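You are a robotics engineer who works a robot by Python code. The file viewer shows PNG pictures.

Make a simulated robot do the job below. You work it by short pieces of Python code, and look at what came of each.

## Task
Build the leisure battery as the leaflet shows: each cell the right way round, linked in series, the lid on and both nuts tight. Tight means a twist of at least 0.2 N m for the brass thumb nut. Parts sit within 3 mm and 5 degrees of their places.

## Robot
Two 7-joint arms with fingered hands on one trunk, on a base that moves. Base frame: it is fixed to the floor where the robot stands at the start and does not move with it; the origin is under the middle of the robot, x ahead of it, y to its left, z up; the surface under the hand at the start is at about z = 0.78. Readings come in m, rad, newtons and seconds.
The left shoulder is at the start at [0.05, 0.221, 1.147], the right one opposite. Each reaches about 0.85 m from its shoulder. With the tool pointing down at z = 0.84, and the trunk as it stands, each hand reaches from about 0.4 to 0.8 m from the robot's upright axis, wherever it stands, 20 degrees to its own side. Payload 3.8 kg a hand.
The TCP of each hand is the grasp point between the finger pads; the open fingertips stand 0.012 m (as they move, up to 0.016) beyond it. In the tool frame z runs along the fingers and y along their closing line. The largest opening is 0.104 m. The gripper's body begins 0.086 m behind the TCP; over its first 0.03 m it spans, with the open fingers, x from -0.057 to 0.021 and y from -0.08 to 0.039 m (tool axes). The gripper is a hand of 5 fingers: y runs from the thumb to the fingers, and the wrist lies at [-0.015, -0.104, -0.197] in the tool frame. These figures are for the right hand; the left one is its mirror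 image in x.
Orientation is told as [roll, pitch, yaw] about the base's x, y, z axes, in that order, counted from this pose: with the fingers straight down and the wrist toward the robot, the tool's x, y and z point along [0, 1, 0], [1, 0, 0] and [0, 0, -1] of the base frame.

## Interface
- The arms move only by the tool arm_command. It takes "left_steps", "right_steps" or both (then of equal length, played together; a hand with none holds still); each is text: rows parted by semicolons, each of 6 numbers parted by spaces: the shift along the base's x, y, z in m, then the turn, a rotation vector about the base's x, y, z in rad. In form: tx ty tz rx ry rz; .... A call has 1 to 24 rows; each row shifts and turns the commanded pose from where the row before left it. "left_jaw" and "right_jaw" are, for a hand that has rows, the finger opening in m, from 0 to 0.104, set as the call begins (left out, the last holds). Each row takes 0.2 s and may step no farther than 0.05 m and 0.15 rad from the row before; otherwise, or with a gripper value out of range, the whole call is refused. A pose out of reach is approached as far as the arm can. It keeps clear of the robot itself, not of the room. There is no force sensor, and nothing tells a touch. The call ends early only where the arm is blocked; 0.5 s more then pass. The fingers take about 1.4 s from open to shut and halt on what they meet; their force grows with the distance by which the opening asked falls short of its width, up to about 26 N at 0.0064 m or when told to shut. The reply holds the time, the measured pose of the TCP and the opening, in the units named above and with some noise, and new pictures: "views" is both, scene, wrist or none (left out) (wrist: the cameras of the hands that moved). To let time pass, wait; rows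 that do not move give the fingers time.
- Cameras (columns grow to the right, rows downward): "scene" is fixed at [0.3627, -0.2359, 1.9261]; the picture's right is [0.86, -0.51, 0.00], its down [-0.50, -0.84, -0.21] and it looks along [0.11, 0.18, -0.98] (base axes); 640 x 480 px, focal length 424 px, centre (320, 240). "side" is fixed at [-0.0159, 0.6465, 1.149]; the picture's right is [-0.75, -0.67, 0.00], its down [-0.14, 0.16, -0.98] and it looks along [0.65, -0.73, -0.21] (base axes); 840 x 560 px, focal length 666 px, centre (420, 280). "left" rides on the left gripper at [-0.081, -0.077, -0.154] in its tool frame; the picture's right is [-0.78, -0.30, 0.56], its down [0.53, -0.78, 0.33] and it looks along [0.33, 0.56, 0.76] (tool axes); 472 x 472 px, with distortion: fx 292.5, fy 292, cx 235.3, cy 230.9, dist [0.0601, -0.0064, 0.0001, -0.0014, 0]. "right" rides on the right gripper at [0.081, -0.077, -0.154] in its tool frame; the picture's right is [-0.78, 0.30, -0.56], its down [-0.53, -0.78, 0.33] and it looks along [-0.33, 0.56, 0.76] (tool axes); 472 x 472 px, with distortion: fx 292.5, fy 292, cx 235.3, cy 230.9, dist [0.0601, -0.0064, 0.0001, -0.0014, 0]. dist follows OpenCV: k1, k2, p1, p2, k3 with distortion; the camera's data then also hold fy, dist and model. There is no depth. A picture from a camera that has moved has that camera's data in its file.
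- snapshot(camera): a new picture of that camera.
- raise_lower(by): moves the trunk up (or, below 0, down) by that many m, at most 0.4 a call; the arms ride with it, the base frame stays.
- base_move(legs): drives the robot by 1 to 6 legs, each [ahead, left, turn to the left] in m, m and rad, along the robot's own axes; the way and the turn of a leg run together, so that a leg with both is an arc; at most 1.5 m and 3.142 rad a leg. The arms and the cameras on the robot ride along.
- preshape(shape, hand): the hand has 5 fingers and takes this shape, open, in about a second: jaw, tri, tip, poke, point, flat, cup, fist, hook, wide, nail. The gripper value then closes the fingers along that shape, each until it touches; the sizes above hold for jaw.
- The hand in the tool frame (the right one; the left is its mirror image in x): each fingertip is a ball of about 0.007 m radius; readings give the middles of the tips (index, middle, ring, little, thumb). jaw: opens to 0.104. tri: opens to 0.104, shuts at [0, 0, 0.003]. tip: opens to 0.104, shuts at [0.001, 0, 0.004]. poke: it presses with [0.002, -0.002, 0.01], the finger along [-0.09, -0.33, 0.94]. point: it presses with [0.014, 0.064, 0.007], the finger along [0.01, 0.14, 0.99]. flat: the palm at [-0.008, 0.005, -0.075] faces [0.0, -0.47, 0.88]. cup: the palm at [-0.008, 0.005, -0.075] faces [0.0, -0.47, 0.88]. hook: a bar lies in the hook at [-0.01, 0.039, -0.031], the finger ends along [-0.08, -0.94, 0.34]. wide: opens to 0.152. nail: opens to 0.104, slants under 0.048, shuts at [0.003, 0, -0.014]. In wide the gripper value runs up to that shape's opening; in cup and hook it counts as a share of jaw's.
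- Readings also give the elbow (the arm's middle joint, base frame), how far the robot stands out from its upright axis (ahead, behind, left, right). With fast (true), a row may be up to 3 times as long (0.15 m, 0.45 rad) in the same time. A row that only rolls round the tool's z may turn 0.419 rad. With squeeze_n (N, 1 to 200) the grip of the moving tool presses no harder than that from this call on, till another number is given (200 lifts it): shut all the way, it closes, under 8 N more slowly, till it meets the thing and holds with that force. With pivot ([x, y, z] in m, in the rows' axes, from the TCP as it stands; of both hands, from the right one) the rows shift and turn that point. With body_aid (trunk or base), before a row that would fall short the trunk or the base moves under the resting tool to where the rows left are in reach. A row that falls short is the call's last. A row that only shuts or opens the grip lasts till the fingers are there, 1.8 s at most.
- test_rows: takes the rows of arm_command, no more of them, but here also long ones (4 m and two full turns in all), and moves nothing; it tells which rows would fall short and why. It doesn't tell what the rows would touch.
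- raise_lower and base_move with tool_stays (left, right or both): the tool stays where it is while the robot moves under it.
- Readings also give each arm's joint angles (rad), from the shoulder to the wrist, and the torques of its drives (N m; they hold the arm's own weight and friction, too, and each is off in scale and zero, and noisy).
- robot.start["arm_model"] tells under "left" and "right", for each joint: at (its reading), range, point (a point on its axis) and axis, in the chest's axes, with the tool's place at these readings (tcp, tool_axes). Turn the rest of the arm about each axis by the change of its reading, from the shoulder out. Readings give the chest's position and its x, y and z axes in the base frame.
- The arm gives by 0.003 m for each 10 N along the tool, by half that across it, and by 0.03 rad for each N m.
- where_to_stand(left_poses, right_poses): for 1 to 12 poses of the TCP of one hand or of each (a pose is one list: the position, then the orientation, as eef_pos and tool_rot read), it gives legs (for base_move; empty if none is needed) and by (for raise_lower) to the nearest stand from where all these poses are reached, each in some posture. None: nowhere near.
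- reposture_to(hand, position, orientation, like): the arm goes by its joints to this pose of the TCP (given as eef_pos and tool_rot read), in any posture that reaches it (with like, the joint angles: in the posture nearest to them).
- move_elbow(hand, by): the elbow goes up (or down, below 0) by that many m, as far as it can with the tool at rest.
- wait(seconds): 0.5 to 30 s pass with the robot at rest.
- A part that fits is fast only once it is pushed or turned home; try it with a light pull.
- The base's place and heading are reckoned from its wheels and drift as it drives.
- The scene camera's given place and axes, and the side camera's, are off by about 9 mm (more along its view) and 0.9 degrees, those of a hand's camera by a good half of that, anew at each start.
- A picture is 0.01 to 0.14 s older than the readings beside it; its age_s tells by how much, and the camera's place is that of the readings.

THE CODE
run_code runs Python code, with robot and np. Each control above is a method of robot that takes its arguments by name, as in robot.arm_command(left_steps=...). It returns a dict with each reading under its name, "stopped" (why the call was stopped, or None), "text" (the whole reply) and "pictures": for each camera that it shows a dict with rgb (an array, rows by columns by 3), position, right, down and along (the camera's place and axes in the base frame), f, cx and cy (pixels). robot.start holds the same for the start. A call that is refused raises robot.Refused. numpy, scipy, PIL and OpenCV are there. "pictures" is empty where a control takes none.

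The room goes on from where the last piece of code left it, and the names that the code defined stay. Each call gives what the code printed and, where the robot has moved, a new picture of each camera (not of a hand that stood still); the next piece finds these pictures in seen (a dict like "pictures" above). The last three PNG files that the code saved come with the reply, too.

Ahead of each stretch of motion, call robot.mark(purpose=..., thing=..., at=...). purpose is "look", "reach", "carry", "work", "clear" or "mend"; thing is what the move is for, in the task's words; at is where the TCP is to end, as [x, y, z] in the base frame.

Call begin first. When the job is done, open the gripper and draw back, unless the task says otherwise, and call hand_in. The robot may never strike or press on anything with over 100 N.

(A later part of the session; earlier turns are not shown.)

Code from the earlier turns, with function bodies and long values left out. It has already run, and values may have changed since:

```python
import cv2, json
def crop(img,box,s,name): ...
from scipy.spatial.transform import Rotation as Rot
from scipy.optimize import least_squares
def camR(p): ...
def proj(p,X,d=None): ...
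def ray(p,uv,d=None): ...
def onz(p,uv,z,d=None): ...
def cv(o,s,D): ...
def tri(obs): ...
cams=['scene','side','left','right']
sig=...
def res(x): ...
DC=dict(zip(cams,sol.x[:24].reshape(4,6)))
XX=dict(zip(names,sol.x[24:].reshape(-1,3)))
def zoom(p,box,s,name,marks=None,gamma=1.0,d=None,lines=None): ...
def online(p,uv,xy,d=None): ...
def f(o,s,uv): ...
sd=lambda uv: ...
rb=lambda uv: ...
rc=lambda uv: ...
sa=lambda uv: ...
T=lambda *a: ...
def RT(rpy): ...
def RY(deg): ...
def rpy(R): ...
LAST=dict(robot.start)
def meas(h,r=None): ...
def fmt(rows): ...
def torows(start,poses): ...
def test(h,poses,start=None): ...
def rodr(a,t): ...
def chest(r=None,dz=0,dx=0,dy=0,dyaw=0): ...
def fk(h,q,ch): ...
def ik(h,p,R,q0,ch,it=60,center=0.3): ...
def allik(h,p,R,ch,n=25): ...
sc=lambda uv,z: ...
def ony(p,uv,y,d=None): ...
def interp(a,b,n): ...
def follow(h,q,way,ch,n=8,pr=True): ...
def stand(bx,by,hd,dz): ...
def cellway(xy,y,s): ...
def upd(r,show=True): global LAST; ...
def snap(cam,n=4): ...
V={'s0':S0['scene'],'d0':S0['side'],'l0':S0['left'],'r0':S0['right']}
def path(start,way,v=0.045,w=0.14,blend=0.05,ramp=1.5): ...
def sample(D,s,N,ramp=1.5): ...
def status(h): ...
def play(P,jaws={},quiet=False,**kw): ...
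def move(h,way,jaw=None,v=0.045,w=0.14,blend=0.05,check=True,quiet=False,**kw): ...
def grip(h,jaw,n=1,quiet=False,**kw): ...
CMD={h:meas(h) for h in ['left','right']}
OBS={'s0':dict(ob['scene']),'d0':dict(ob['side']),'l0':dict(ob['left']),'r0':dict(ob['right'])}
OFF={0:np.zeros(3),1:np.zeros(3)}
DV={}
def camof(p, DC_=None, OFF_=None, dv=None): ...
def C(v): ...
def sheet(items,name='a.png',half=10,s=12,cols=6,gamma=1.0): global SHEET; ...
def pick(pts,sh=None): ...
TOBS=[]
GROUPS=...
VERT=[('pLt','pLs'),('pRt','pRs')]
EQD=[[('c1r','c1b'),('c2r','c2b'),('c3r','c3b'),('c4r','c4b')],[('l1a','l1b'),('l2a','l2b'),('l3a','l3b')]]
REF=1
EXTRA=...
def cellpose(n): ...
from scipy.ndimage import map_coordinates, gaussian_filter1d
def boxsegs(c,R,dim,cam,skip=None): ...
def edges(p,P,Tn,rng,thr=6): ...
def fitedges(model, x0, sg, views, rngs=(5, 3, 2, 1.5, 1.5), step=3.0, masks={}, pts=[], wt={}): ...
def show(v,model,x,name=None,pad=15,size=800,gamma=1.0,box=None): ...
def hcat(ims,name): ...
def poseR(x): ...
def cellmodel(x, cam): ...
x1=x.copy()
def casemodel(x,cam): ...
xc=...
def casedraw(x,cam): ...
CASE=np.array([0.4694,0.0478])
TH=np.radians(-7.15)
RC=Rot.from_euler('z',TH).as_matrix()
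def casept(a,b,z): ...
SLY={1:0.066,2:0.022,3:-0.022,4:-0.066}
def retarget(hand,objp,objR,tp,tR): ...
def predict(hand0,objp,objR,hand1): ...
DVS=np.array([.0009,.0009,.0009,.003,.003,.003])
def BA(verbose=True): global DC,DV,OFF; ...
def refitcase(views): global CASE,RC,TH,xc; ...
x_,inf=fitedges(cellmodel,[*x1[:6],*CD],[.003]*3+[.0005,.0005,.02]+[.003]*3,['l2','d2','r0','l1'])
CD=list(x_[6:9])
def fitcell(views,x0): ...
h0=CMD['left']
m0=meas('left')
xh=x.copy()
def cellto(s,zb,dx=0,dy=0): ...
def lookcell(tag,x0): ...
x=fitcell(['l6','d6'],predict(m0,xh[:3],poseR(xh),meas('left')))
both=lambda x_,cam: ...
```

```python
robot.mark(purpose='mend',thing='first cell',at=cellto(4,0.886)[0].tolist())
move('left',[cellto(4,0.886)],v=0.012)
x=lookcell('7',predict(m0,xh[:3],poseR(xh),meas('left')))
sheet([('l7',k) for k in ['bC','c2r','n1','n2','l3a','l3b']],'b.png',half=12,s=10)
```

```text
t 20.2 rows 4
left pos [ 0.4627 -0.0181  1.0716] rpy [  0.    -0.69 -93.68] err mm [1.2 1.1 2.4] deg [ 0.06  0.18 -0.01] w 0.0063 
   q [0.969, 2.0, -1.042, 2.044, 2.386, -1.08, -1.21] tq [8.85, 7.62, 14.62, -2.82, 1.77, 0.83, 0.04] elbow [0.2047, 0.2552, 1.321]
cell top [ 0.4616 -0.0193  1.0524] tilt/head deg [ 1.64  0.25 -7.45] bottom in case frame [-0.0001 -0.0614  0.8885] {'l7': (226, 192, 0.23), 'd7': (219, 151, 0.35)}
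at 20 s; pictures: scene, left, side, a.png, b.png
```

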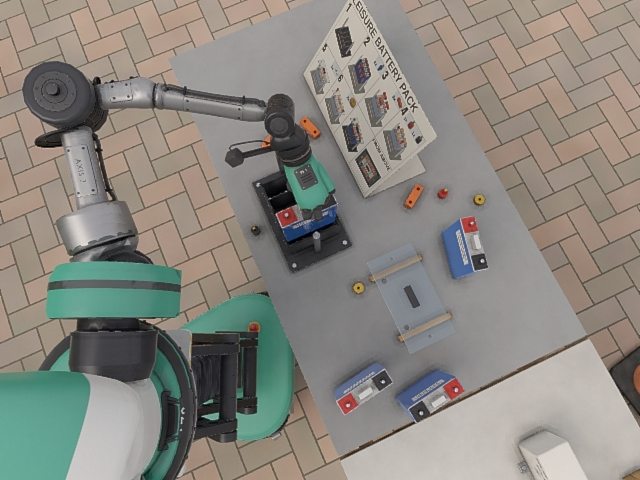

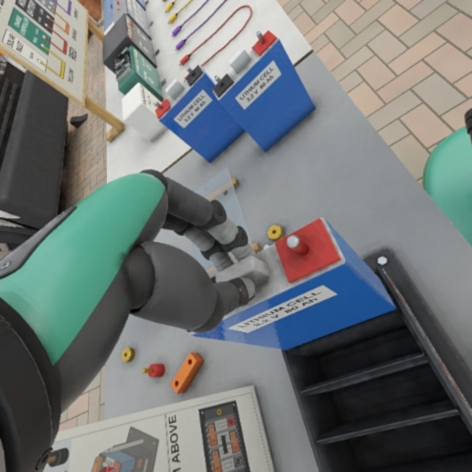

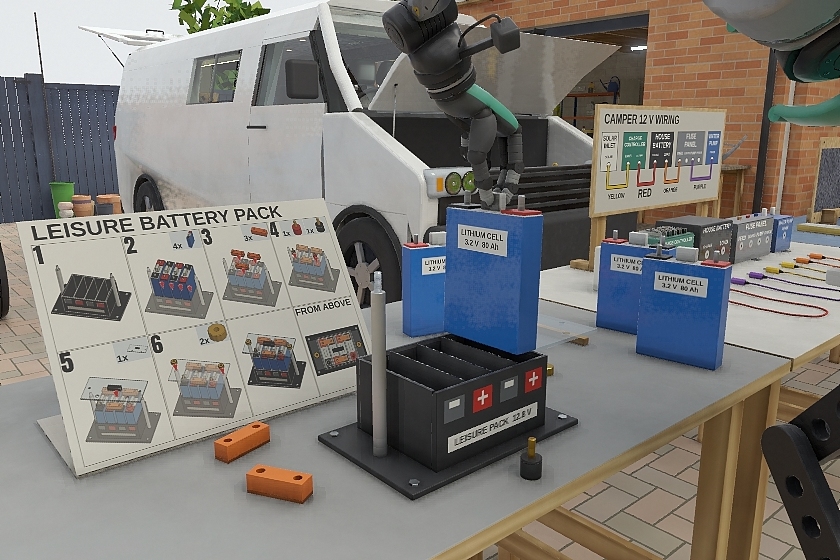

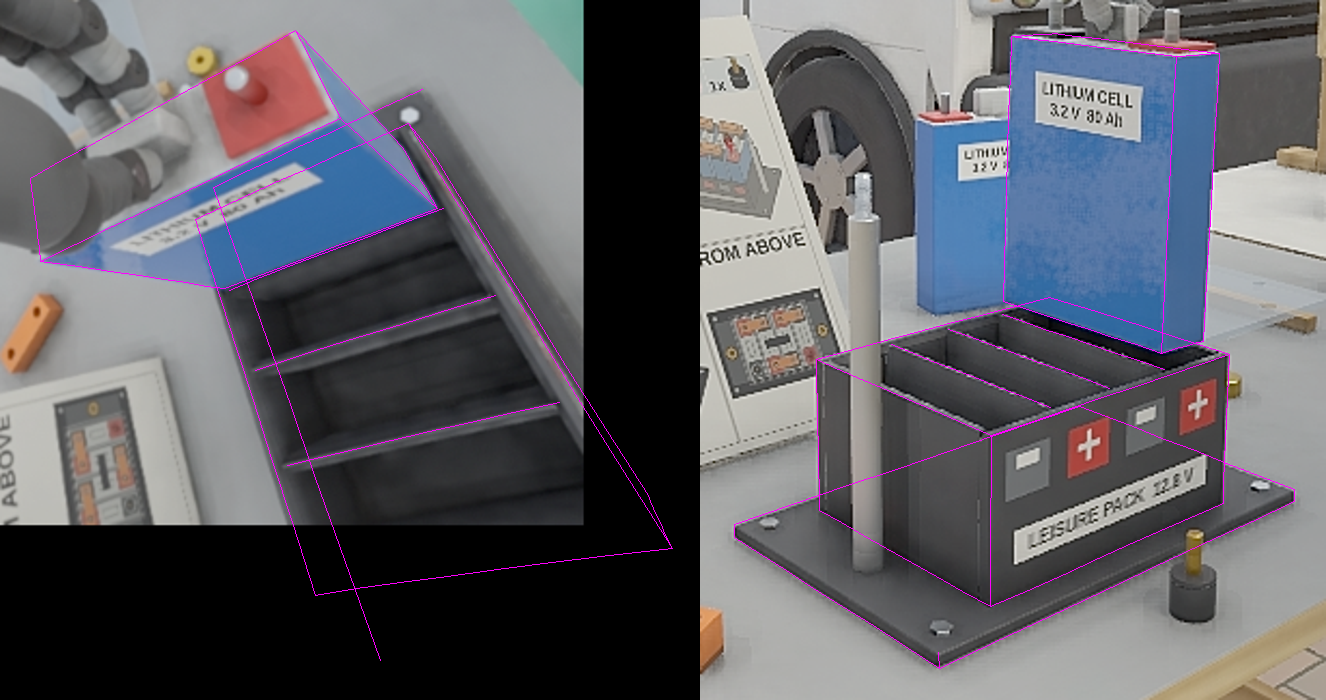

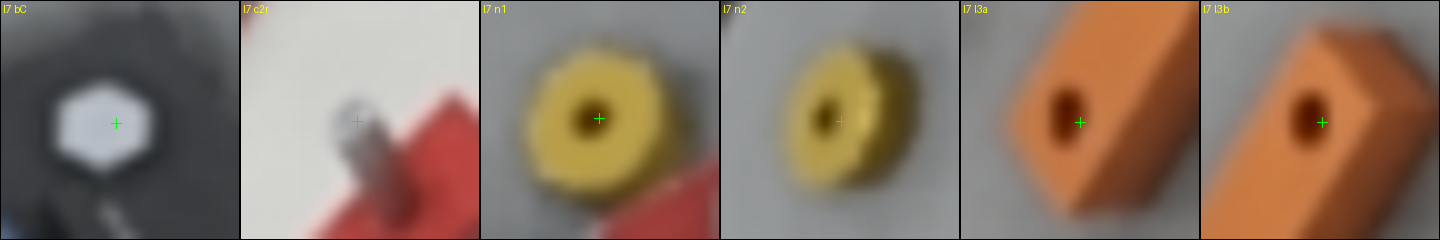

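```python
GONE={'c1r','c1b','c1cn','c1cf'}
def rays(p,uv):
    K=np.array([[p['f'],0,p['cx']],[0,p.get('fy',p['f']),p['cy']],[0,0,1.]])
    xy=cv2.undistortPoints(np.array(uv,float).reshape(-1,1,2),K,np.array(p.get('dist',np.zeros(5)),float))[:,0]
    return np.c_[xy,np.ones(len(xy))]@camR(p).T
def samp(p,uv): return np.stack([map_coordinates(p['rgb'][...,c].astype(np.float32),[uv[:,1]-0.5,uv[:,0]-0.5],order=1,mode='nearest') for c in range(3)],-1)
def track(v,k,srch=6,thr=0.86):
    p=C(v); X=XX[k]; uv=proj(p,X)[0]
    if (X-p['position'])@p['along']<0.05 or not(10<uv[0]<462 and 10<uv[1]<462): return None
    d0=(X-p['position']); dist=np.linalg.norm(d0); d0/=dist
    cand=[]
    for u in OBS:
        if u!=v and k in OBS[u] and V[u]['cam'] in('left','right'):
            d=X-C(u)['position']; cand.append((np.arccos(min(1,d@d0/np.linalg.norm(d)))+0.3*abs(np.log(np.linalg.norm(d)/dist)),u))
    if not cand: return None
    a,u=min(cand)
    if a>0.6: return None
    q=C(u); hw=int(np.clip(0.008/dist*292,4,9)); up=4
    g=np.arange(-hw*up,hw*up+1)/up; G=np.stack(np.meshgrid(g,g),-1).reshape(-1,2)+uv
    r=rays(p,G); W=p['position']+r*((X[2]-p['position'][2])/r[:,2])[:,None]
    Tm=samp(q,proj(q,W)+(np.array(OBS[u][k])-proj(q,X)[0])).reshape(len(g),len(g),3)
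    g2=np.arange(-(hw+srch)*up,(hw+srch)*up+1)/up; I=samp(p,np.stack(np.meshgrid(g2,g2),-1).reshape(-1,2)+uv).reshape(len(g2),len(g2),3)
    m=cv2.matchTemplate(I,Tm,cv2.TM_CCOEFF_NORMED); j,i=np.unravel_index(m.argmax(),m.shape)
    if m.max()<thr or min(i,j)==0 or max(i,j)==m.shape[0]-1: return None
    return uv+np.array([i,j])/up-srch
def solvedv(v,O,sg=None):
    ks=list(O); X=np.array([XX[k] for k in ks]); U=np.array([O[k] for k in ks]); sg=DVS if sg is None else sg
    sol=least_squares(lambda z:np.r_[((proj(camof(V[v],dv=z*sg),X)-U)/0.3).ravel(),z],np.zeros(6),loss='soft_l1')
    DV[v]=sol.x*sg; return dict(zip(ks,np.linalg.norm(proj(C(v),X)-U,axis=1)))
def autoreg(v,extra={},quiet=False):
    O={k:t for k in XX if k not in GONE for t in [track(v,k)] if t is not None}; O.update(extra)
    if len(O)<2: print('no registration',v,list(O)); return O
    e=solvedv(v,O); O={k:O[k] for k in O if e[k]<1.0}
    if len(O)>=2: e=solvedv(v,O)
    if not quiet: print(v,'reg',(DV[v]*1000).round(1),{k:round(float(x),1) for k,x in e.items()})
    return O
for v in ['l6','l7']:
    autoreg(v); x=fitcell([v,'d'+v[1:]],predict(m0,xh[:3],poseR(xh),V[v]['tool']))
def lookcell(tag,x0,pic=True):
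    V['l'+tag]=snap('left'); V['d'+tag]=snap('side'); autoreg('l'+tag)
    x=fitcell(['l'+tag,'d'+tag],x0)
    both=lambda x_,cam: cellmodel(x_,cam)+casedraw(xc,cam)
    if pic: hcat([show(v+tag,both,x,size=600,gamma=0.7) for v in 'ld'],'a.png')
    return x
for v in ['l4','l5','l6','l7']:
    xx=fitcell([v,'d'+v[1:]],predict(m0,xh[:3],poseR(xh),V[v]['tool'])); tp,tR=V[v]['tool']
    print('   in hand',tR.T@(xx[:3]-tp),np.degrees(Rot.from_matrix(tR.T@poseR(xx)@np.diag([1,-1,-1])).as_rotvec()))
```

```text
l6 reg [ 0.3  1.1  0.7 -0.7  0.7  2.2] {'bC': 0.2, 'c3r': 0.3, 'capR': 0.1, 'l3a': 0.2, 'l3b': 0.1, 'n1': 0.0, 'n2': 0.3, 'c2r': 0.2, 'c2b': 0.2}
cell top [ 0.46   -0.0214  1.044 ] tilt/head deg [ 2.21 -0.04 -6.99] bottom in case frame [-0.0006 -0.0621  0.8802] {'l6': (224, 196, 0.14), 'd6': (216, 162, 0.34)}
l7 reg [ 0.   1.1 -0.7 -0.9  3.6  1.4] {'bC': 0.2, 'c3b': 0.3, 'c3r': 0.2, 'capR': 0.1, 'l3a': 0.1, 'l3b': 0.2, 'n1': 0.2, 'n2': 0.1, 'pRt': 0.6, 'c2r': 0.1, 'c2b': 0.1}
cell top [ 0.461  -0.0179  1.0527] tilt/head deg [ 1.52  0.38 -7.5 ] bottom in case frame [-0.0013 -0.0605  0.8889] {'l7': (236, 206, 0.2), 'd7': (218, 147, 0.39)}
cell top [ 0.4065 -0.2949  0.9936] tilt/head deg [  0.54  -0.   -16.1 ] bottom in case frame [-0.0202 -0.3448  0.8297] {'l4': (233, 204, 0.15), 'd4': (180, 140, 0.28)}
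   in hand [-0.0016 -0.0002  0.0181] [0.5486 0.358  2.9047]
cell top [ 0.4612 -0.0162  1.0549] tilt/head deg [ 0.16  0.16 -7.87] bottom in case frame [-0.0007 -0.0626  0.8909] {'l5': (237, 214, 0.18), 'd5': (216, 160, 0.33)}
   in hand [-0.0014  0.0003  0.019 ] [ 0.7384 -0.0566  3.4481]
cell top [ 0.46   -0.0214  1.044 ] tilt/head deg [ 2.21 -0.04 -6.99] bottom in case frame [-0.0006 -0.0621  0.8802] {'l6': (224, 196, 0.14), 'd6': (216, 162, 0.34)}
   in hand [-0.0016  0.0001  0.0168] [ 3.1701 -0.3234  3.4396]
cell top [ 0.461  -0.0179  1.0527] tilt/head deg [ 1.52  0.38 -7.5 ] bottom in case frame [-0.0013 -0.0605  0.8889] {'l7': (236, 206, 0.2), 'd7': (218, 147, 0.39)}
   in hand [-0.0017 -0.0003  0.0189] [ 2.2156 -0.3532  3.8193]
at 20 s; pictures: none, as the robot has not moved
```

```python
x=fitcell(['l7','d7'],x)
h0=CMD['left']; m0=meas('left'); xh=x.copy()
move('left',[cellto(4,0.886)],v=0.005)
x=lookcell('8',predict(h0,xh[:3],poseR(xh),CMD['left']))
```

```text
cell top [ 0.461  -0.0179  1.0527] tilt/head deg [ 1.52  0.38 -7.5 ] bottom in case frame [-0.0013 -0.0605  0.8889] {'l7': (236, 206, 0.2), 'd7': (218, 147, 0.39)}
t 20.7 rows 1
left pos [ 0.463  -0.018   1.0685] rpy [  0.4   -2.23 -93.22] err mm [1.5 2.  2.1] deg [ 0.04  0.06 -0.01] w 0.0063 
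   q [0.981, 2.009, -1.07, 2.046, 2.409, -1.059, -1.236] tq [9.13, 7.41, 13.97, -3.36, 2.01, 0.97, -0.07] elbow [0.2057, 0.2603, 1.3176]
l8 reg [-0.2  0.7  0.2  0.1  0.9  2.6] {'bC': 0.1, 'c3b': 0.7, 'c3r': 0.2, 'capR': 0.2, 'l3a': 0.1, 'l3b': 0.1, 'n1': 0.2, 'n2': 0.3, 'c2r': 0.3, 'c2b': 0.2}
cell top [ 0.4612 -0.0189  1.051 ] tilt/head deg [ 0.83  0.12 -7.07] bottom in case frame [-0.0002 -0.0634  0.8871] {'l8': (228, 196, 0.17), 'd8': (216, 189, 0.23)}
at 21 s; pictures: scene, side, a.png
```

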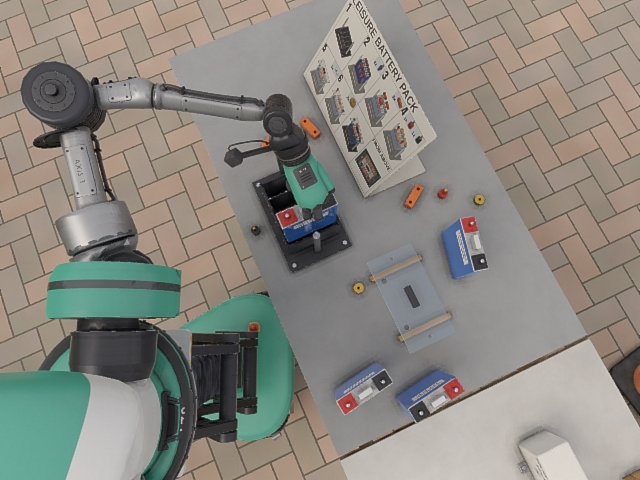

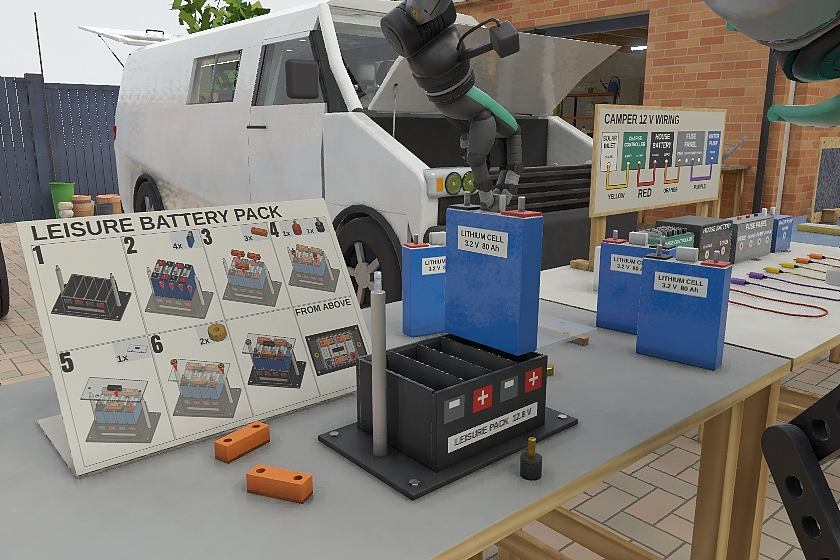

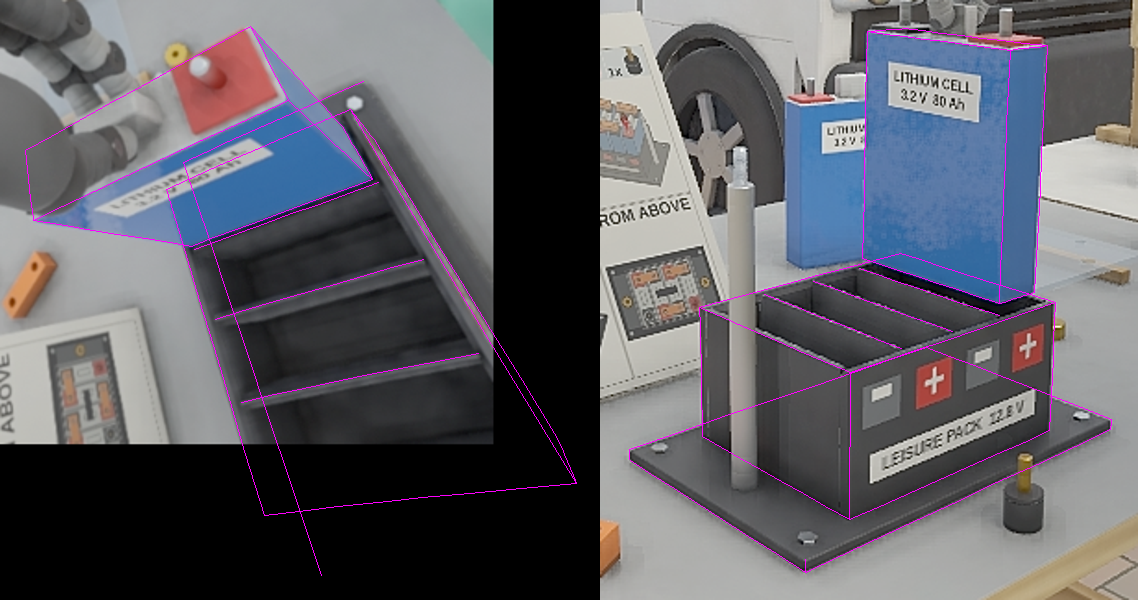

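```python
def shift(h,d): return (CMD[h][0]+np.array(d),CMD[h][1])
h0=CMD['left']; xh=x.copy()
move('left',[shift('left',RC@[0.0002,-0.0034,-0.002])],v=0.005)
x=lookcell('9',predict(h0,xh[:3],poseR(xh),CMD['left']),pic=False)
```

```text
t 21.3 rows 1
left pos [ 0.4625 -0.022   1.0654] rpy [  0.4   -2.12 -93.28] err mm [1.2 1.4 1. ] deg [ 0.15  0.05 -0.07] w 0.0063 
   q [0.976, 2.002, -1.07, 2.053, 2.402, -1.047, -1.229] tq [9.1, 8.03, 14.45, -3.04, 1.88, 0.82, -0.03] elbow [0.2032, 0.2588, 1.3228]
l9 reg [ 0.4  1.1 -0.2 -0.4  0.9  0.9] {'bC': 0.2, 'c3b': 0.8, 'c3r': 0.1, 'capR': 0.1, 'l3a': 0.2, 'l3b': 0.0, 'n1': 0.1, 'n2': 0.3, 'c2r': 0.1, 'c2b': 0.2}
cell top [ 0.4605 -0.0219  1.0491] tilt/head deg [-0.1  -0.02 -7.31] bottom in case frame [-0.0002 -0.0691  0.8852] {'l9': (238, 205, 0.21), 'd9': (198, 120, 0.46)}
at 21 s; pictures: scene, left, side
```

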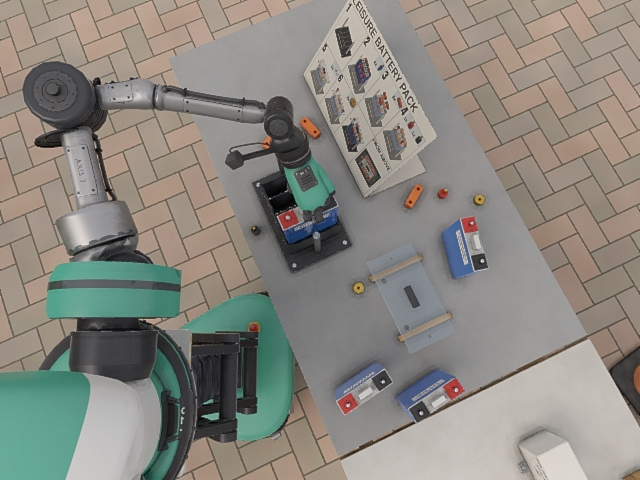

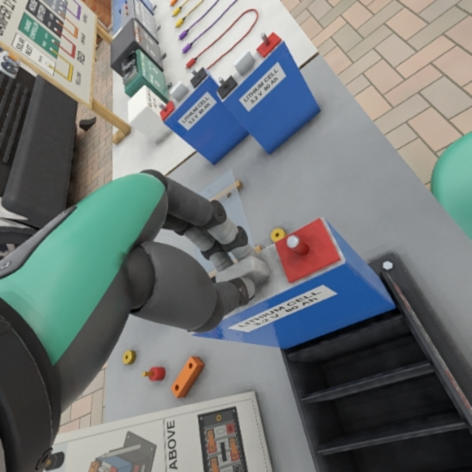

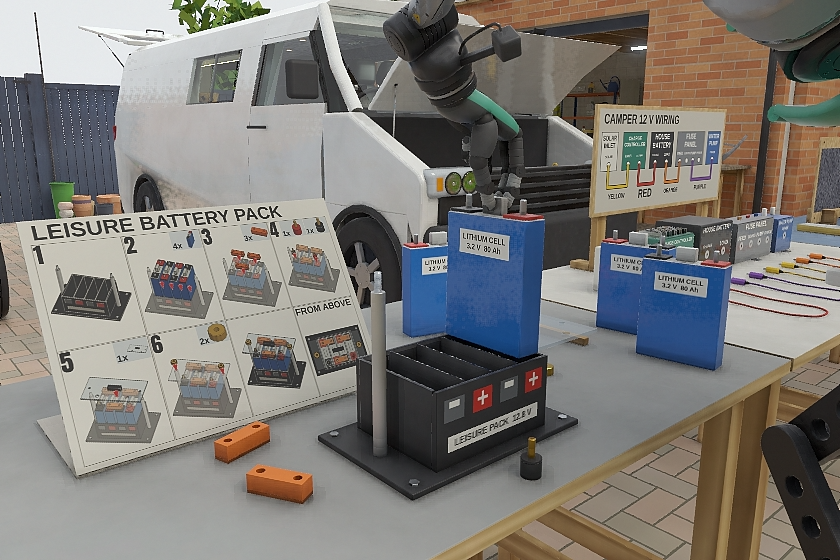

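```python
for i in range(3):
    r=upd(robot.wait(seconds=0.5 if i else 1.0),False); print(r['time'],meas('left')[0])
    x=lookcell('9',x,pic=False)
```

```text
22.3 [ 0.4626 -0.0219  1.0658]
l9 reg [ 0.6  1.4 -0.  -0.9  1.3  0.5] {'bC': 0.2, 'c3b': 0.7, 'c3r': 0.2, 'capR': 0.2, 'l3a': 0.0, 'l3b': 0.0, 'n1': 0.0, 'n2': 0.6, 'c2r': 0.1, 'c2b': 0.4}
cell top [ 0.461  -0.0223  1.0478] tilt/head deg [ 0.14 -0.35 -7.12] bottom in case frame [ 0.0013 -0.0687  0.8839] {'l9': (233, 195, 0.19), 'd9': (211, 160, 0.33)}
22.8 [ 0.4621 -0.0208  1.0666]
l9 reg [ 0.5  1.2 -0.1 -1.   1.2  1. ] {'bC': 0.2, 'c3b': 0.7, 'c3r': 0.2, 'capR': 0.0, 'l3a': 0.1, 'l3b': 0.2, 'n1': 0.1, 'n2': 0.5, 'c2r': 0.1, 'c2b': 0.3}
cell top [ 0.4609 -0.0223  1.0481] tilt/head deg [ 0.39 -0.46 -7.09] bottom in case frame [ 0.0015 -0.068   0.8842] {'l9': (234, 198, 0.18), 'd9': (214, 156, 0.3)}
23.3 [ 0.4621 -0.0209  1.0665]
l9 reg [ 0.8  1.3  0.1 -1.   1.9  0.6] {'bC': 0.2, 'c3b': 0.8, 'c3r': 0.1, 'capR': 0.1, 'l3a': 0.0, 'l3b': 0.0, 'n1': 0.0, 'n2': 0.5, 'c2r': 0.1, 'c2b': 0.3}
cell top [ 0.4611 -0.0223  1.0478] tilt/head deg [ 0.64 -0.4  -7.05] bottom in case frame [ 0.0016 -0.0674  0.8839] {'l9': (228, 197, 0.17), 'd9': (219, 171, 0.29)}
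at 23 s; pictures: scene, side
```

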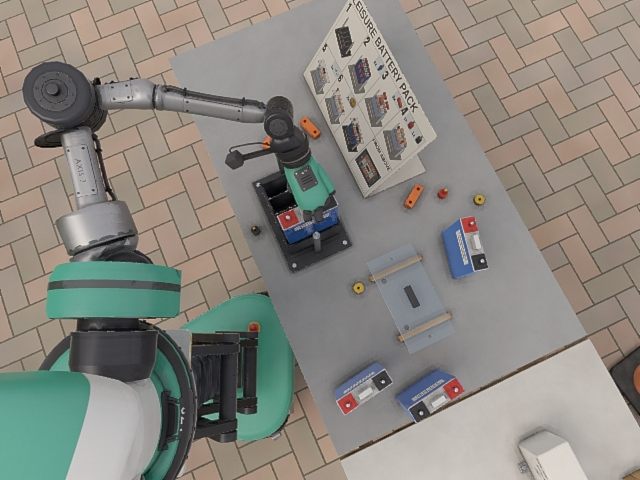

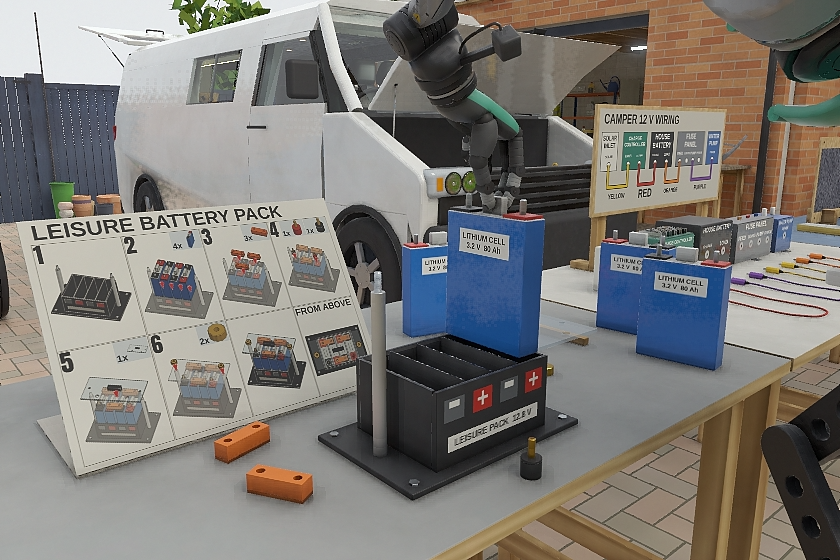

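```python
robot.mark(purpose='carry',thing='first cell',at=(CMD['left'][0]+[0,0.002,-0.097]).tolist())
move('left',[shift('left',RC@[-0.0006,0.0006,-0.015])],v=0.012)
e=meas('left')[0]-CMD['left'][0]
if e[2]<0.004:
    move('left',[(CMD['left'][0]+RC@[0,0.002,-0.084],Rot.from_rotvec(RC@[np.radians(1.0),0,0]).as_matrix()@CMD['left'][1])],v=0.02)
    V['d10']=snap('side'); V['l10']=snap('left'); autoreg('l10')
    tp,tR=meas('left'); x=fitcell(['l10','d10'],[*casept(0,SLY[4],tp[2]-0.018),0,0,TH])
    hcat([show(v,cellmodel,x,size=600,gamma=0.7) for v in ['l10','d10']],'a.png')
```

```text
t 24.2 rows 3
left pos [ 0.4621 -0.02    1.0506] rpy [  0.29  -2.06 -93.22] err mm [1.3 2.7 1.2] deg [ 0.22  0.16 -0.02] w 0.0063 
   q [0.967, 1.995, -1.108, 2.054, 2.395, -1.014, -1.255] tq [9.05, 7.33, 13.87, -2.44, 1.9, 0.82, -0.05] elbow [0.2055, 0.2561, 1.3205]
t 25.8 rows 6
left pos [ 0.4603 -0.0189  0.9699] rpy [  0.74  -1.83 -92.99] err mm [-0.7  1.8  4.5] deg [-0.57 -0.19  0.23] w 0.0068 
   q [0.909, 1.908, -1.274, 2.016, 2.354, -0.838, -1.379] tq [5.44, 6.24, 8.42, 0.84, 0.97, -0.29, -0.18] elbow [0.2274, 0.252, 1.3034]
l10 reg [ 0.4  0.6 -0.3  1.8  0.3  3.1] {'bC': 0.2, 'c3r': 0.1, 'l3a': 0.1, 'l3b': 0.1, 'n1': 0.2}
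cell top [ 0.4599 -0.02    0.9543] tilt/head deg [ 0.37  0.32 -7.35] bottom in case frame [-0.002  -0.0659  0.7904] {'l10': (170, 126, 0.16), 'd10': (149, 102, 0.38)}
at 26 s; pictures: scene, left, side, a.png
```

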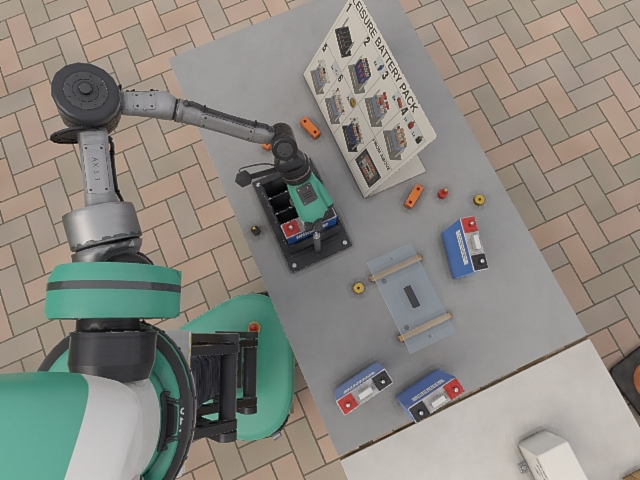

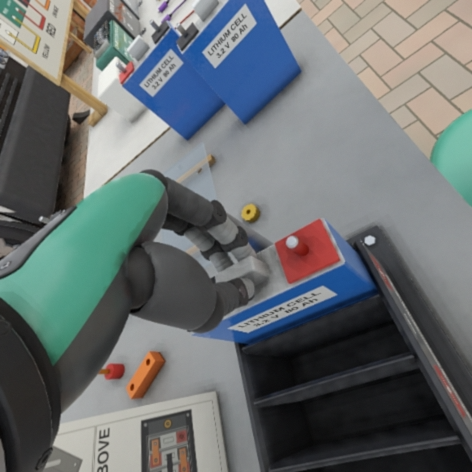

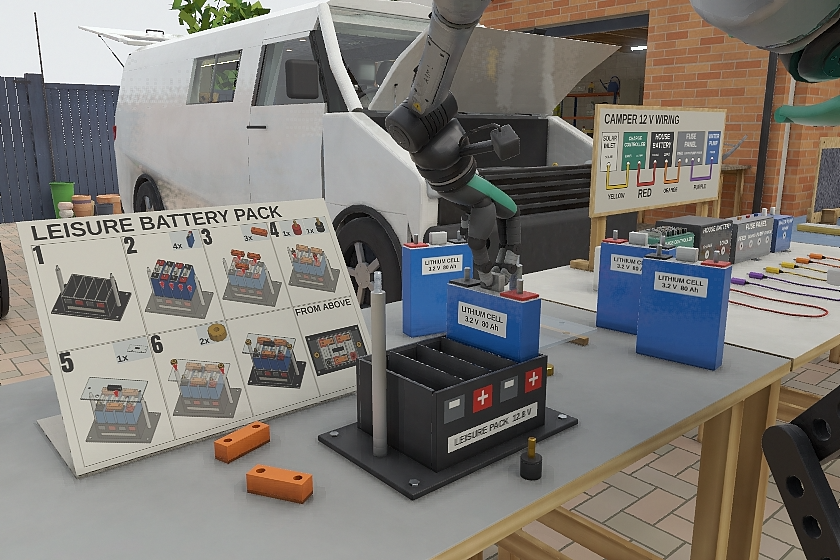

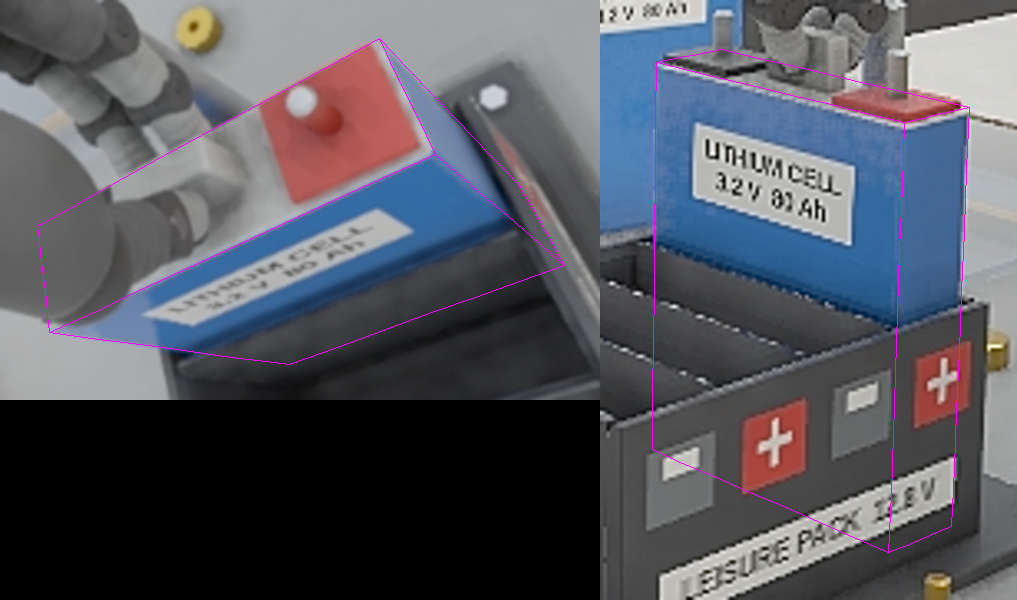

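```python
def cellfit_table(n,views):
    c,hd=cellpose(n)
    x,inf=fitedges(cellmodel,[c[0],c[1],0.944,0,0,np.radians(hd)],[.003]*3+[.0005,.0005,.02],views,rngs=(3,2,1.5)); print(n,c,hd,x[:3],np.degrees(x[5]),inf['n']); return x
X4=cellfit_table(4,['r0','d1','s2','l0']); X2=cellfit_table(2,['r0','l1','l2','l5','d5','s2']); X3=cellfit_table(3,['l1','l5','d5','s2'])
robot.mark(purpose='clear',thing='first cell',at=[0.461,-0.02,1.04])
grip('left',0.024,quiet=True)
p,R=CMD['left']; g=np.array([X4[0],X4[1],0.958]); yw=np.degrees(X4[5])+90
robot.mark(purpose='reach',thing='second cell',at=g.tolist())
move('left',[((p[0],p[1],1.05),R),((g[0],g[1],1.05),yw),(g,yw)],blend=0.035,jaw=0.028)
V['l11']=snap('left'); V['d11']=snap('side')
hcat([zoom(V['d11'],(390,190,490,270),7,None),zoom(V['l11'],(150,160,350,360),3,None)],'a.png')
```

```text
4 [ 0.764  -0.2702  0.9661] -110.64561426722211 [ 0.7644 -0.2697  0.9438] -111.09428985726105 {'r0': (136, 99, 0.23), 'd1': (154, 125, 0.33), 's2': (85, 60, 0.33), 'l0': (71, 51, 0.26)}
2 [ 0.3646 -0.415   0.9661] 0.9569989217638224 [ 0.3642 -0.4157  0.9433] 1.0349789173016188 {'r0': (117, 68, 0.45), 'l1': (158, 112, 0.35), 'l2': (149, 107, 0.22), 'l5': (114, 89, 0.25), 'd5': (181, 152, 0.27), 's2': (70, 46, 0.42)}
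3 [ 0.4893 -0.5115  0.9662] 179.92116346690563 [ 0.4891 -0.5114  0.9436] 179.56305390681234 {'l1': (129, 90, 0.42), 'l5': (84, 70, 0.16), 'd5': (110, 96, 0.24), 's2': (81, 64, 0.21)}
t 31.2 rows 14
left pos [ 0.7649 -0.2698  0.9595] rpy [ -0.06  -0.17 -21.14] err mm [ 0.5 -0.1  1.5] deg [-0.12 -0.14 -0.05] w 0.0292 
   q [1.215, 0.552, -0.96, 0.81, 0.833, -0.986, 0.384] tq [18.16, 1.73, 6.55, 2.34, -0.42, 0.92, -0.23] elbow [0.4024, -0.0312, 1.1641]
at 31 s; pictures: scene, left, side, a.png
```

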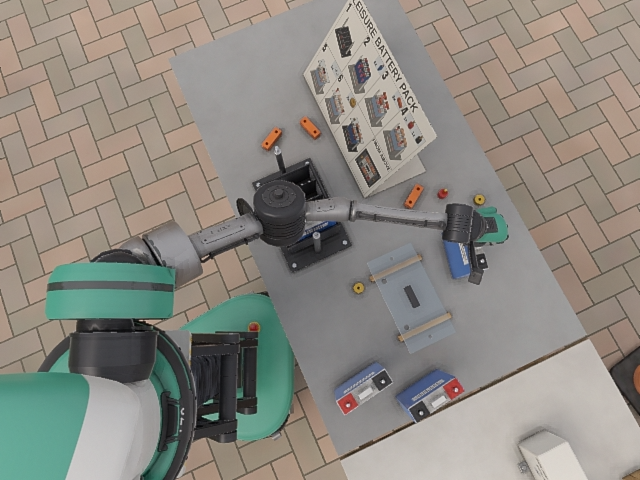

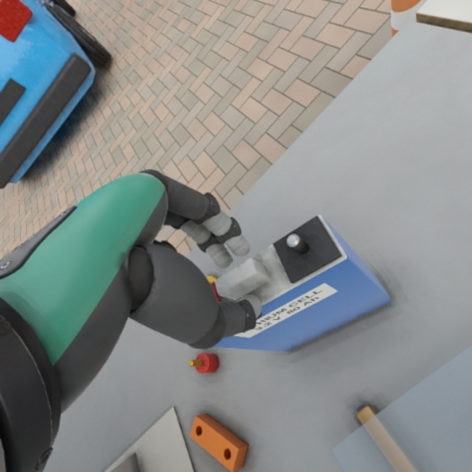

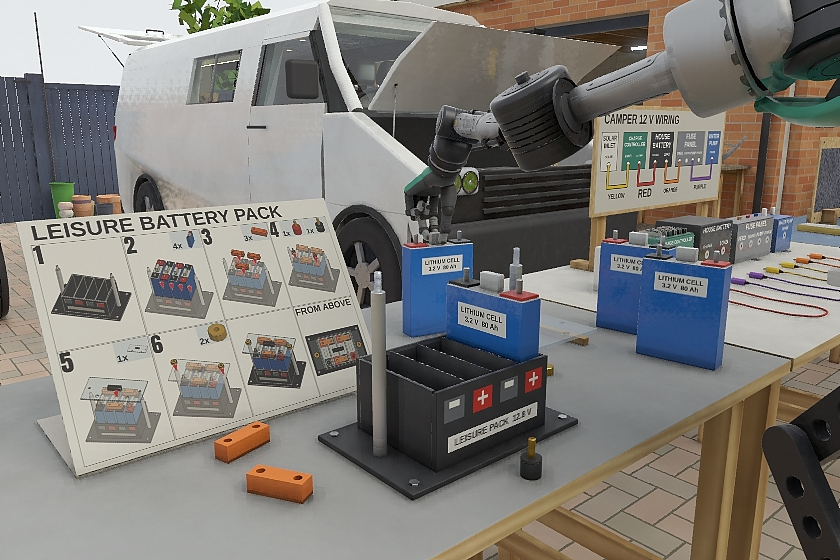

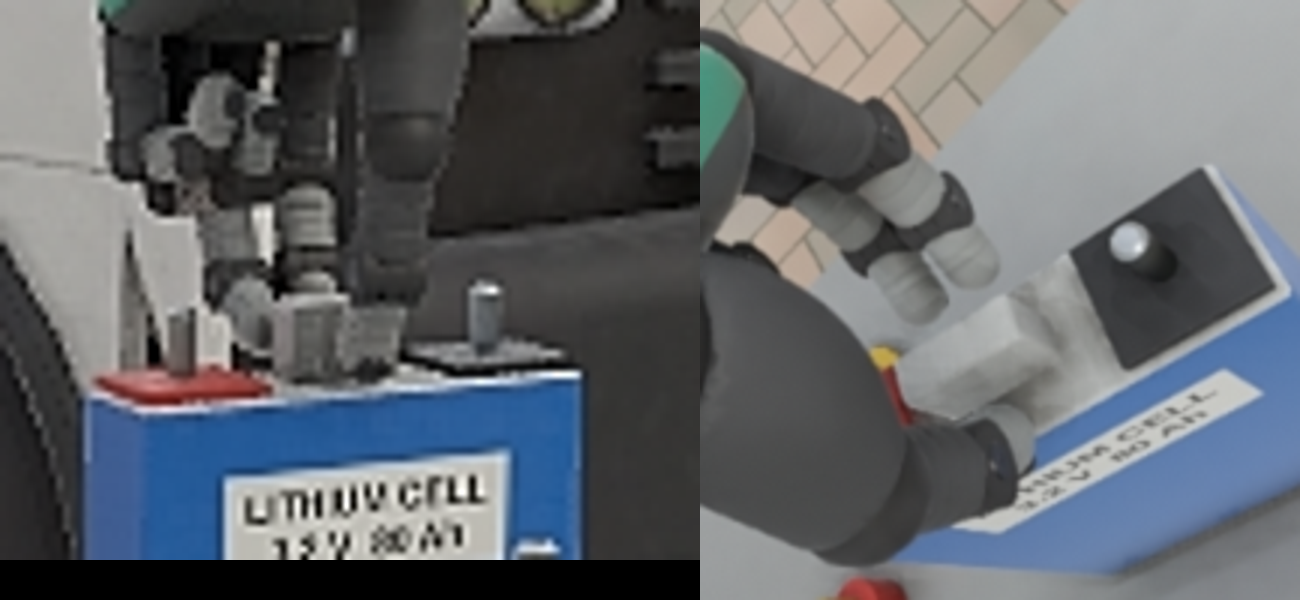

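```python
GONE|={'c4r','c4b'}
def carrycell(s,vias,name):
    grip('left',0.0,quiet=True); print('w',LAST['left_width'],LAST['left_fingertips'])
    p,R=CMD['left']; tR=RY(np.degrees(TH)-90+3.0); t=casept(0.001,SLY[s]-0.002,1.19)
    robot.mark(purpose='carry',thing=name,at=[t[0],t[1],0.968])
    way=[(p+[0,0,0.06],R)]+[(q,tR if y is None else y) for q,y in vias]+[(t+[0,0,0.012],tR),(t+[0,0,-0.015],tR)]
    move('left',way,v=0.04,blend=0.04)
    upd(robot.wait(seconds=0.6),False)
    tp,tR=meas('left'); return [*(tp+tR@[-0.0015,0,0.0185]),0.008,0,TH]
x0=carrycell(3,[((0.69,-0.2,1.14),-40),((0.56,-0.05,1.205),None)],'second cell')
x=lookcell('12',x0)
```

```text
w 0.0081 [[-0.0031, 0.0078, 0.0033], [0.0093, 0.0075, 0.0029], [0.0246, -0.0066, -0.0612], [0.0366, -0.0083, -0.0658], [0.001, -0.0129, 0.0022]]
t 36.8 rows 17
left pos [0.4713 0.0236 1.1735] rpy [  0.06  -0.23 -94.02] err mm [ 4.1  1.2 -1.5] deg [-0.23 -0.04  0.02] w 0.0031 
   q [1.08, 2.019, -0.855, 1.888, 2.44, -1.419, -1.138] tq [7.69, 7.47, 14.54, -4.41, 2.01, 0.52, 0.05] elbow [0.1925, 0.2588, 1.3193]
l12 reg [-0.2 -0.2 -0.5  1.8  1.6  1.2] {'bC': 0.2, 'c3b': 0.2, 'capR': 0.2, 'n2': 0.4, 'c2r': 0.2, 'c2b': 0.3}
cell top [0.468  0.0226 1.153 ] tilt/head deg [ 0.57  0.57 -7.63] bottom in case frame [ 0.0001 -0.0221  0.9891] {'l12': (112, 55, 0.62), 'd12': (57, 33, 0.48)}
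at 37 s; pictures: scene, left, side, a.png
```

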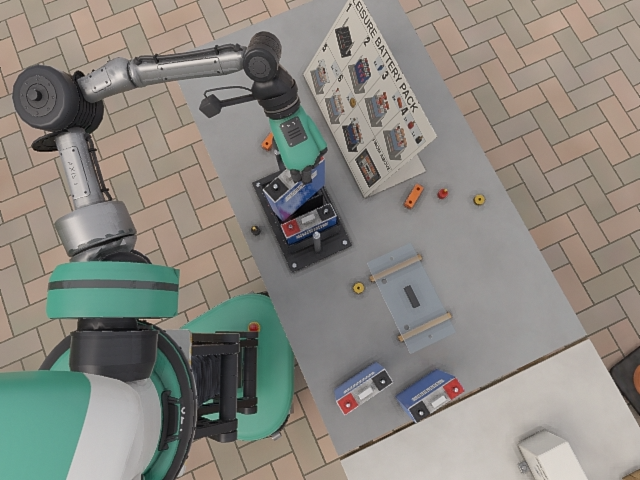

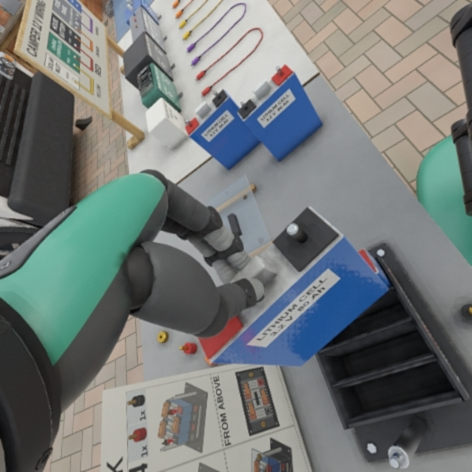

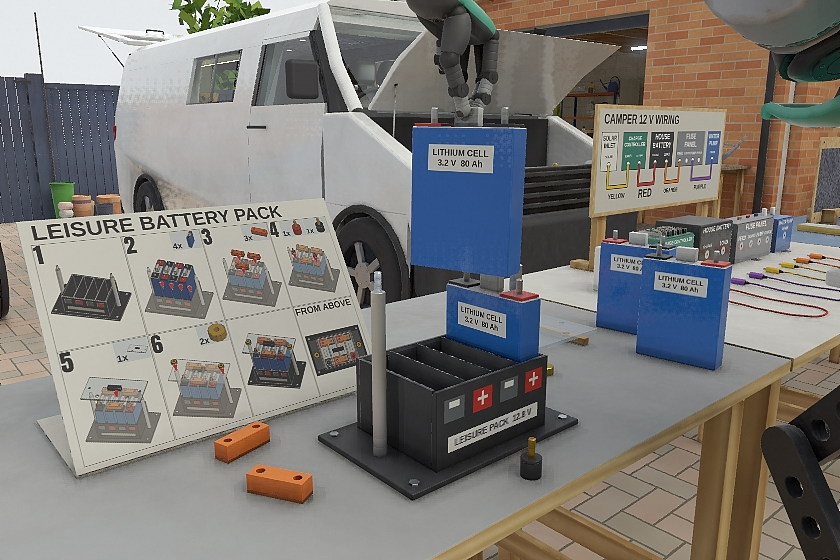

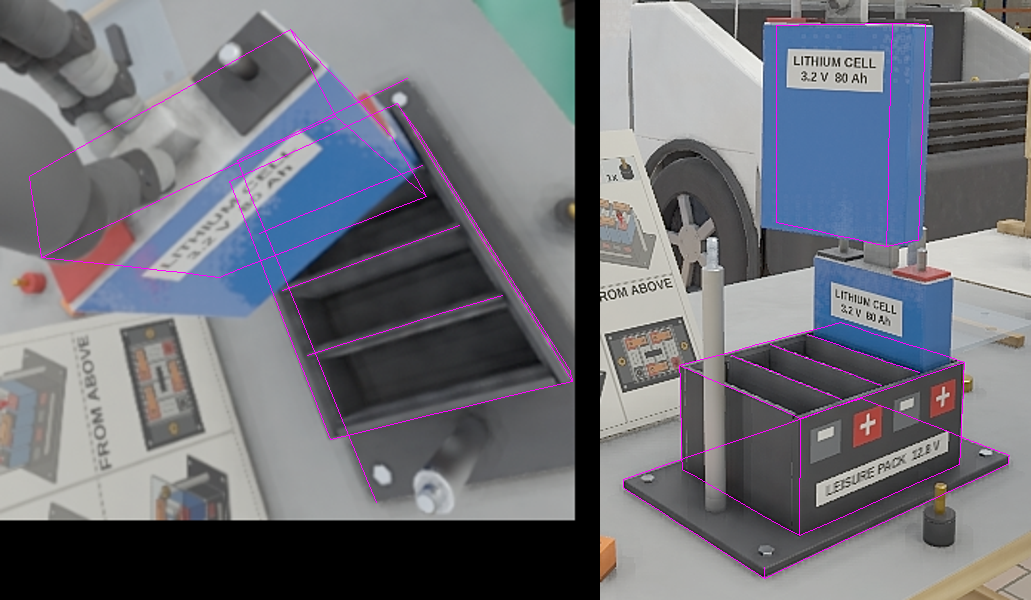

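```python
print(LAST['left_fingertips'])
V['s12']=snap('scene')
best=None
for hd in [10,14,18,22]:
    xx=np.array(x0); xx[5]=np.radians(hd)
    xx,inf=fitedges(cellmodel,xx,[.005]*3+[.04,.04,.08],['l12','d12'],rngs=(9,6,4,3,2,1.5)); sc_=sum(v[1] for v in inf['n'].values())
    if best is None or sc_>best[0]: best=(sc_,xx)
x=fitcell(['l12','d12'],best[1])
hcat([show(v,cellmodel,x,size=600,gamma=0.7) for v in ['l12','d12']],'a.png')
hcat([zoom(V['d12'],(435,70,515,140),9,None,gamma=0.7),zoom(V['l12'],(190,200,310,330),6,None,gamma=0.7)],'b.png')
```

```text
[[-0.0058, 0.0079, 0.0041], [0.0074, 0.0064, 0.0028], [0.0248, -0.0041, -0.0649], [0.0367, -0.0047, -0.0698], [-0.0057, -0.0122, 0.0012]]
cell top [0.4651 0.0282 1.1535] tilt/head deg [ 0.93 -0.23 10.72] bottom in case frame [-0.0019 -0.0158  0.9896] {'l12': (190, 153, 0.16), 'd12': (194, 130, 0.4)}
at 37 s; pictures: a.png, b.png
```

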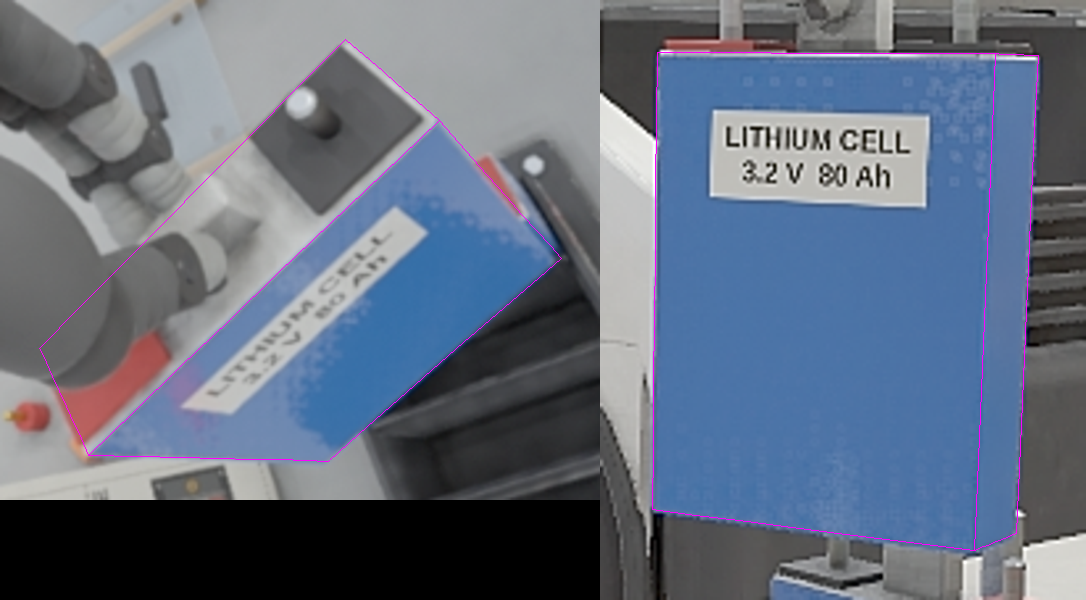

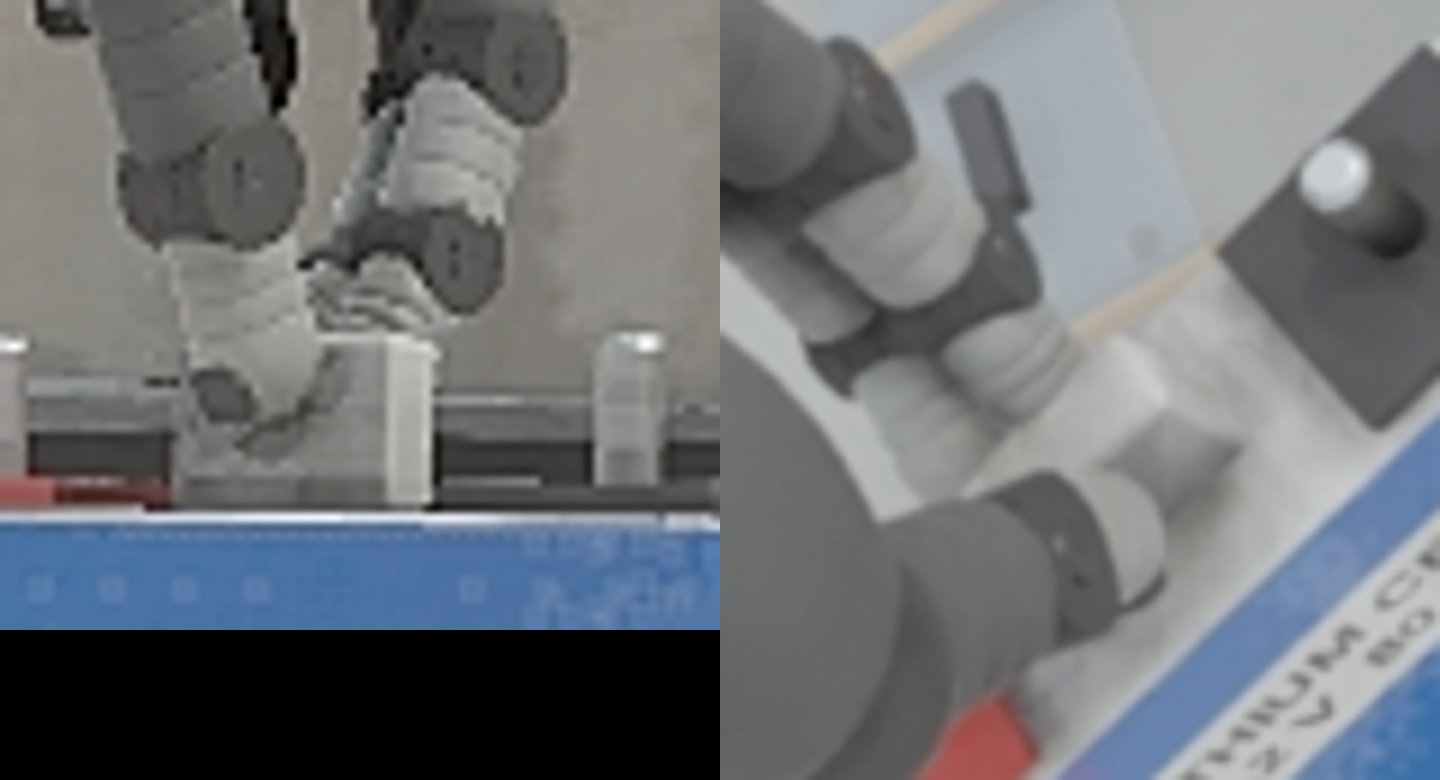

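```python
def aim(x,s,zb,k=0.0,dy=0.0):
    # yaw about the cell's axis and shift; tilt left to gravity
    R=poseR(x); b=x[:3]-R[:,2]*CD[2]; mid=b+(x[:3]-b)*k; t=casept(0,SLY[s]+dy,zb)
    D=Rot.from_euler('z',TH-x[5]).as_matrix(); p,Q=CMD['left']; a=np.array([x[0],x[1],p[2]])
    return a+D@(p-a)+np.r_[t[:2]-mid[:2],zb-b[2]],D@Q
h0=CMD['left']; xh=x.copy()
move('left',[aim(x,3,0.985,k=0.3)],v=0.01,w=0.07)
x=lookcell('13',predict(h0,xh[:3],poseR(xh),CMD['left'])); print(LAST['left_fingertips'])
```

```text
t 39.1 rows 6
left pos [0.4695 0.0199 1.1701] rpy [  -0.11   -0.29 -111.78] err mm [ 2.9  3.4 -0.3] deg [-0.22  0.21  0.01] w 0.0041 
   q [1.059, 1.868, -0.799, 1.789, 2.417, -1.625, -1.326] tq [9.59, 7.94, 14.74, -3.56, 1.97, 0.49, 0.05] elbow [0.2305, 0.2498, 1.3023]
l13 reg [-0.7  0.   0.3  2.8  1.2  2.4] {'capB': 0.4, 'capR': 0.4, 'l3a': 0.4, 'l3b': 0.3, 'n2': 0.3, 'c2r': 0.1, 'c2b': 0.2}
cell top [0.4674 0.0234 1.1477] tilt/head deg [  0.58   1.78 -13.02] bottom in case frame [-0.0038 -0.0209  0.9838] {'l13': (238, 189, 0.16), 'd13': (143, 80, 0.49)}
[[-0.0064, 0.0077, 0.0042], [0.008, 0.0058, 0.0044], [0.0248, -0.0041, -0.0649], [0.0367, -0.0047, -0.0698], [-0.0035, -0.0135, 0.0022]]
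at 39 s; pictures: scene, left, side, a.png
```

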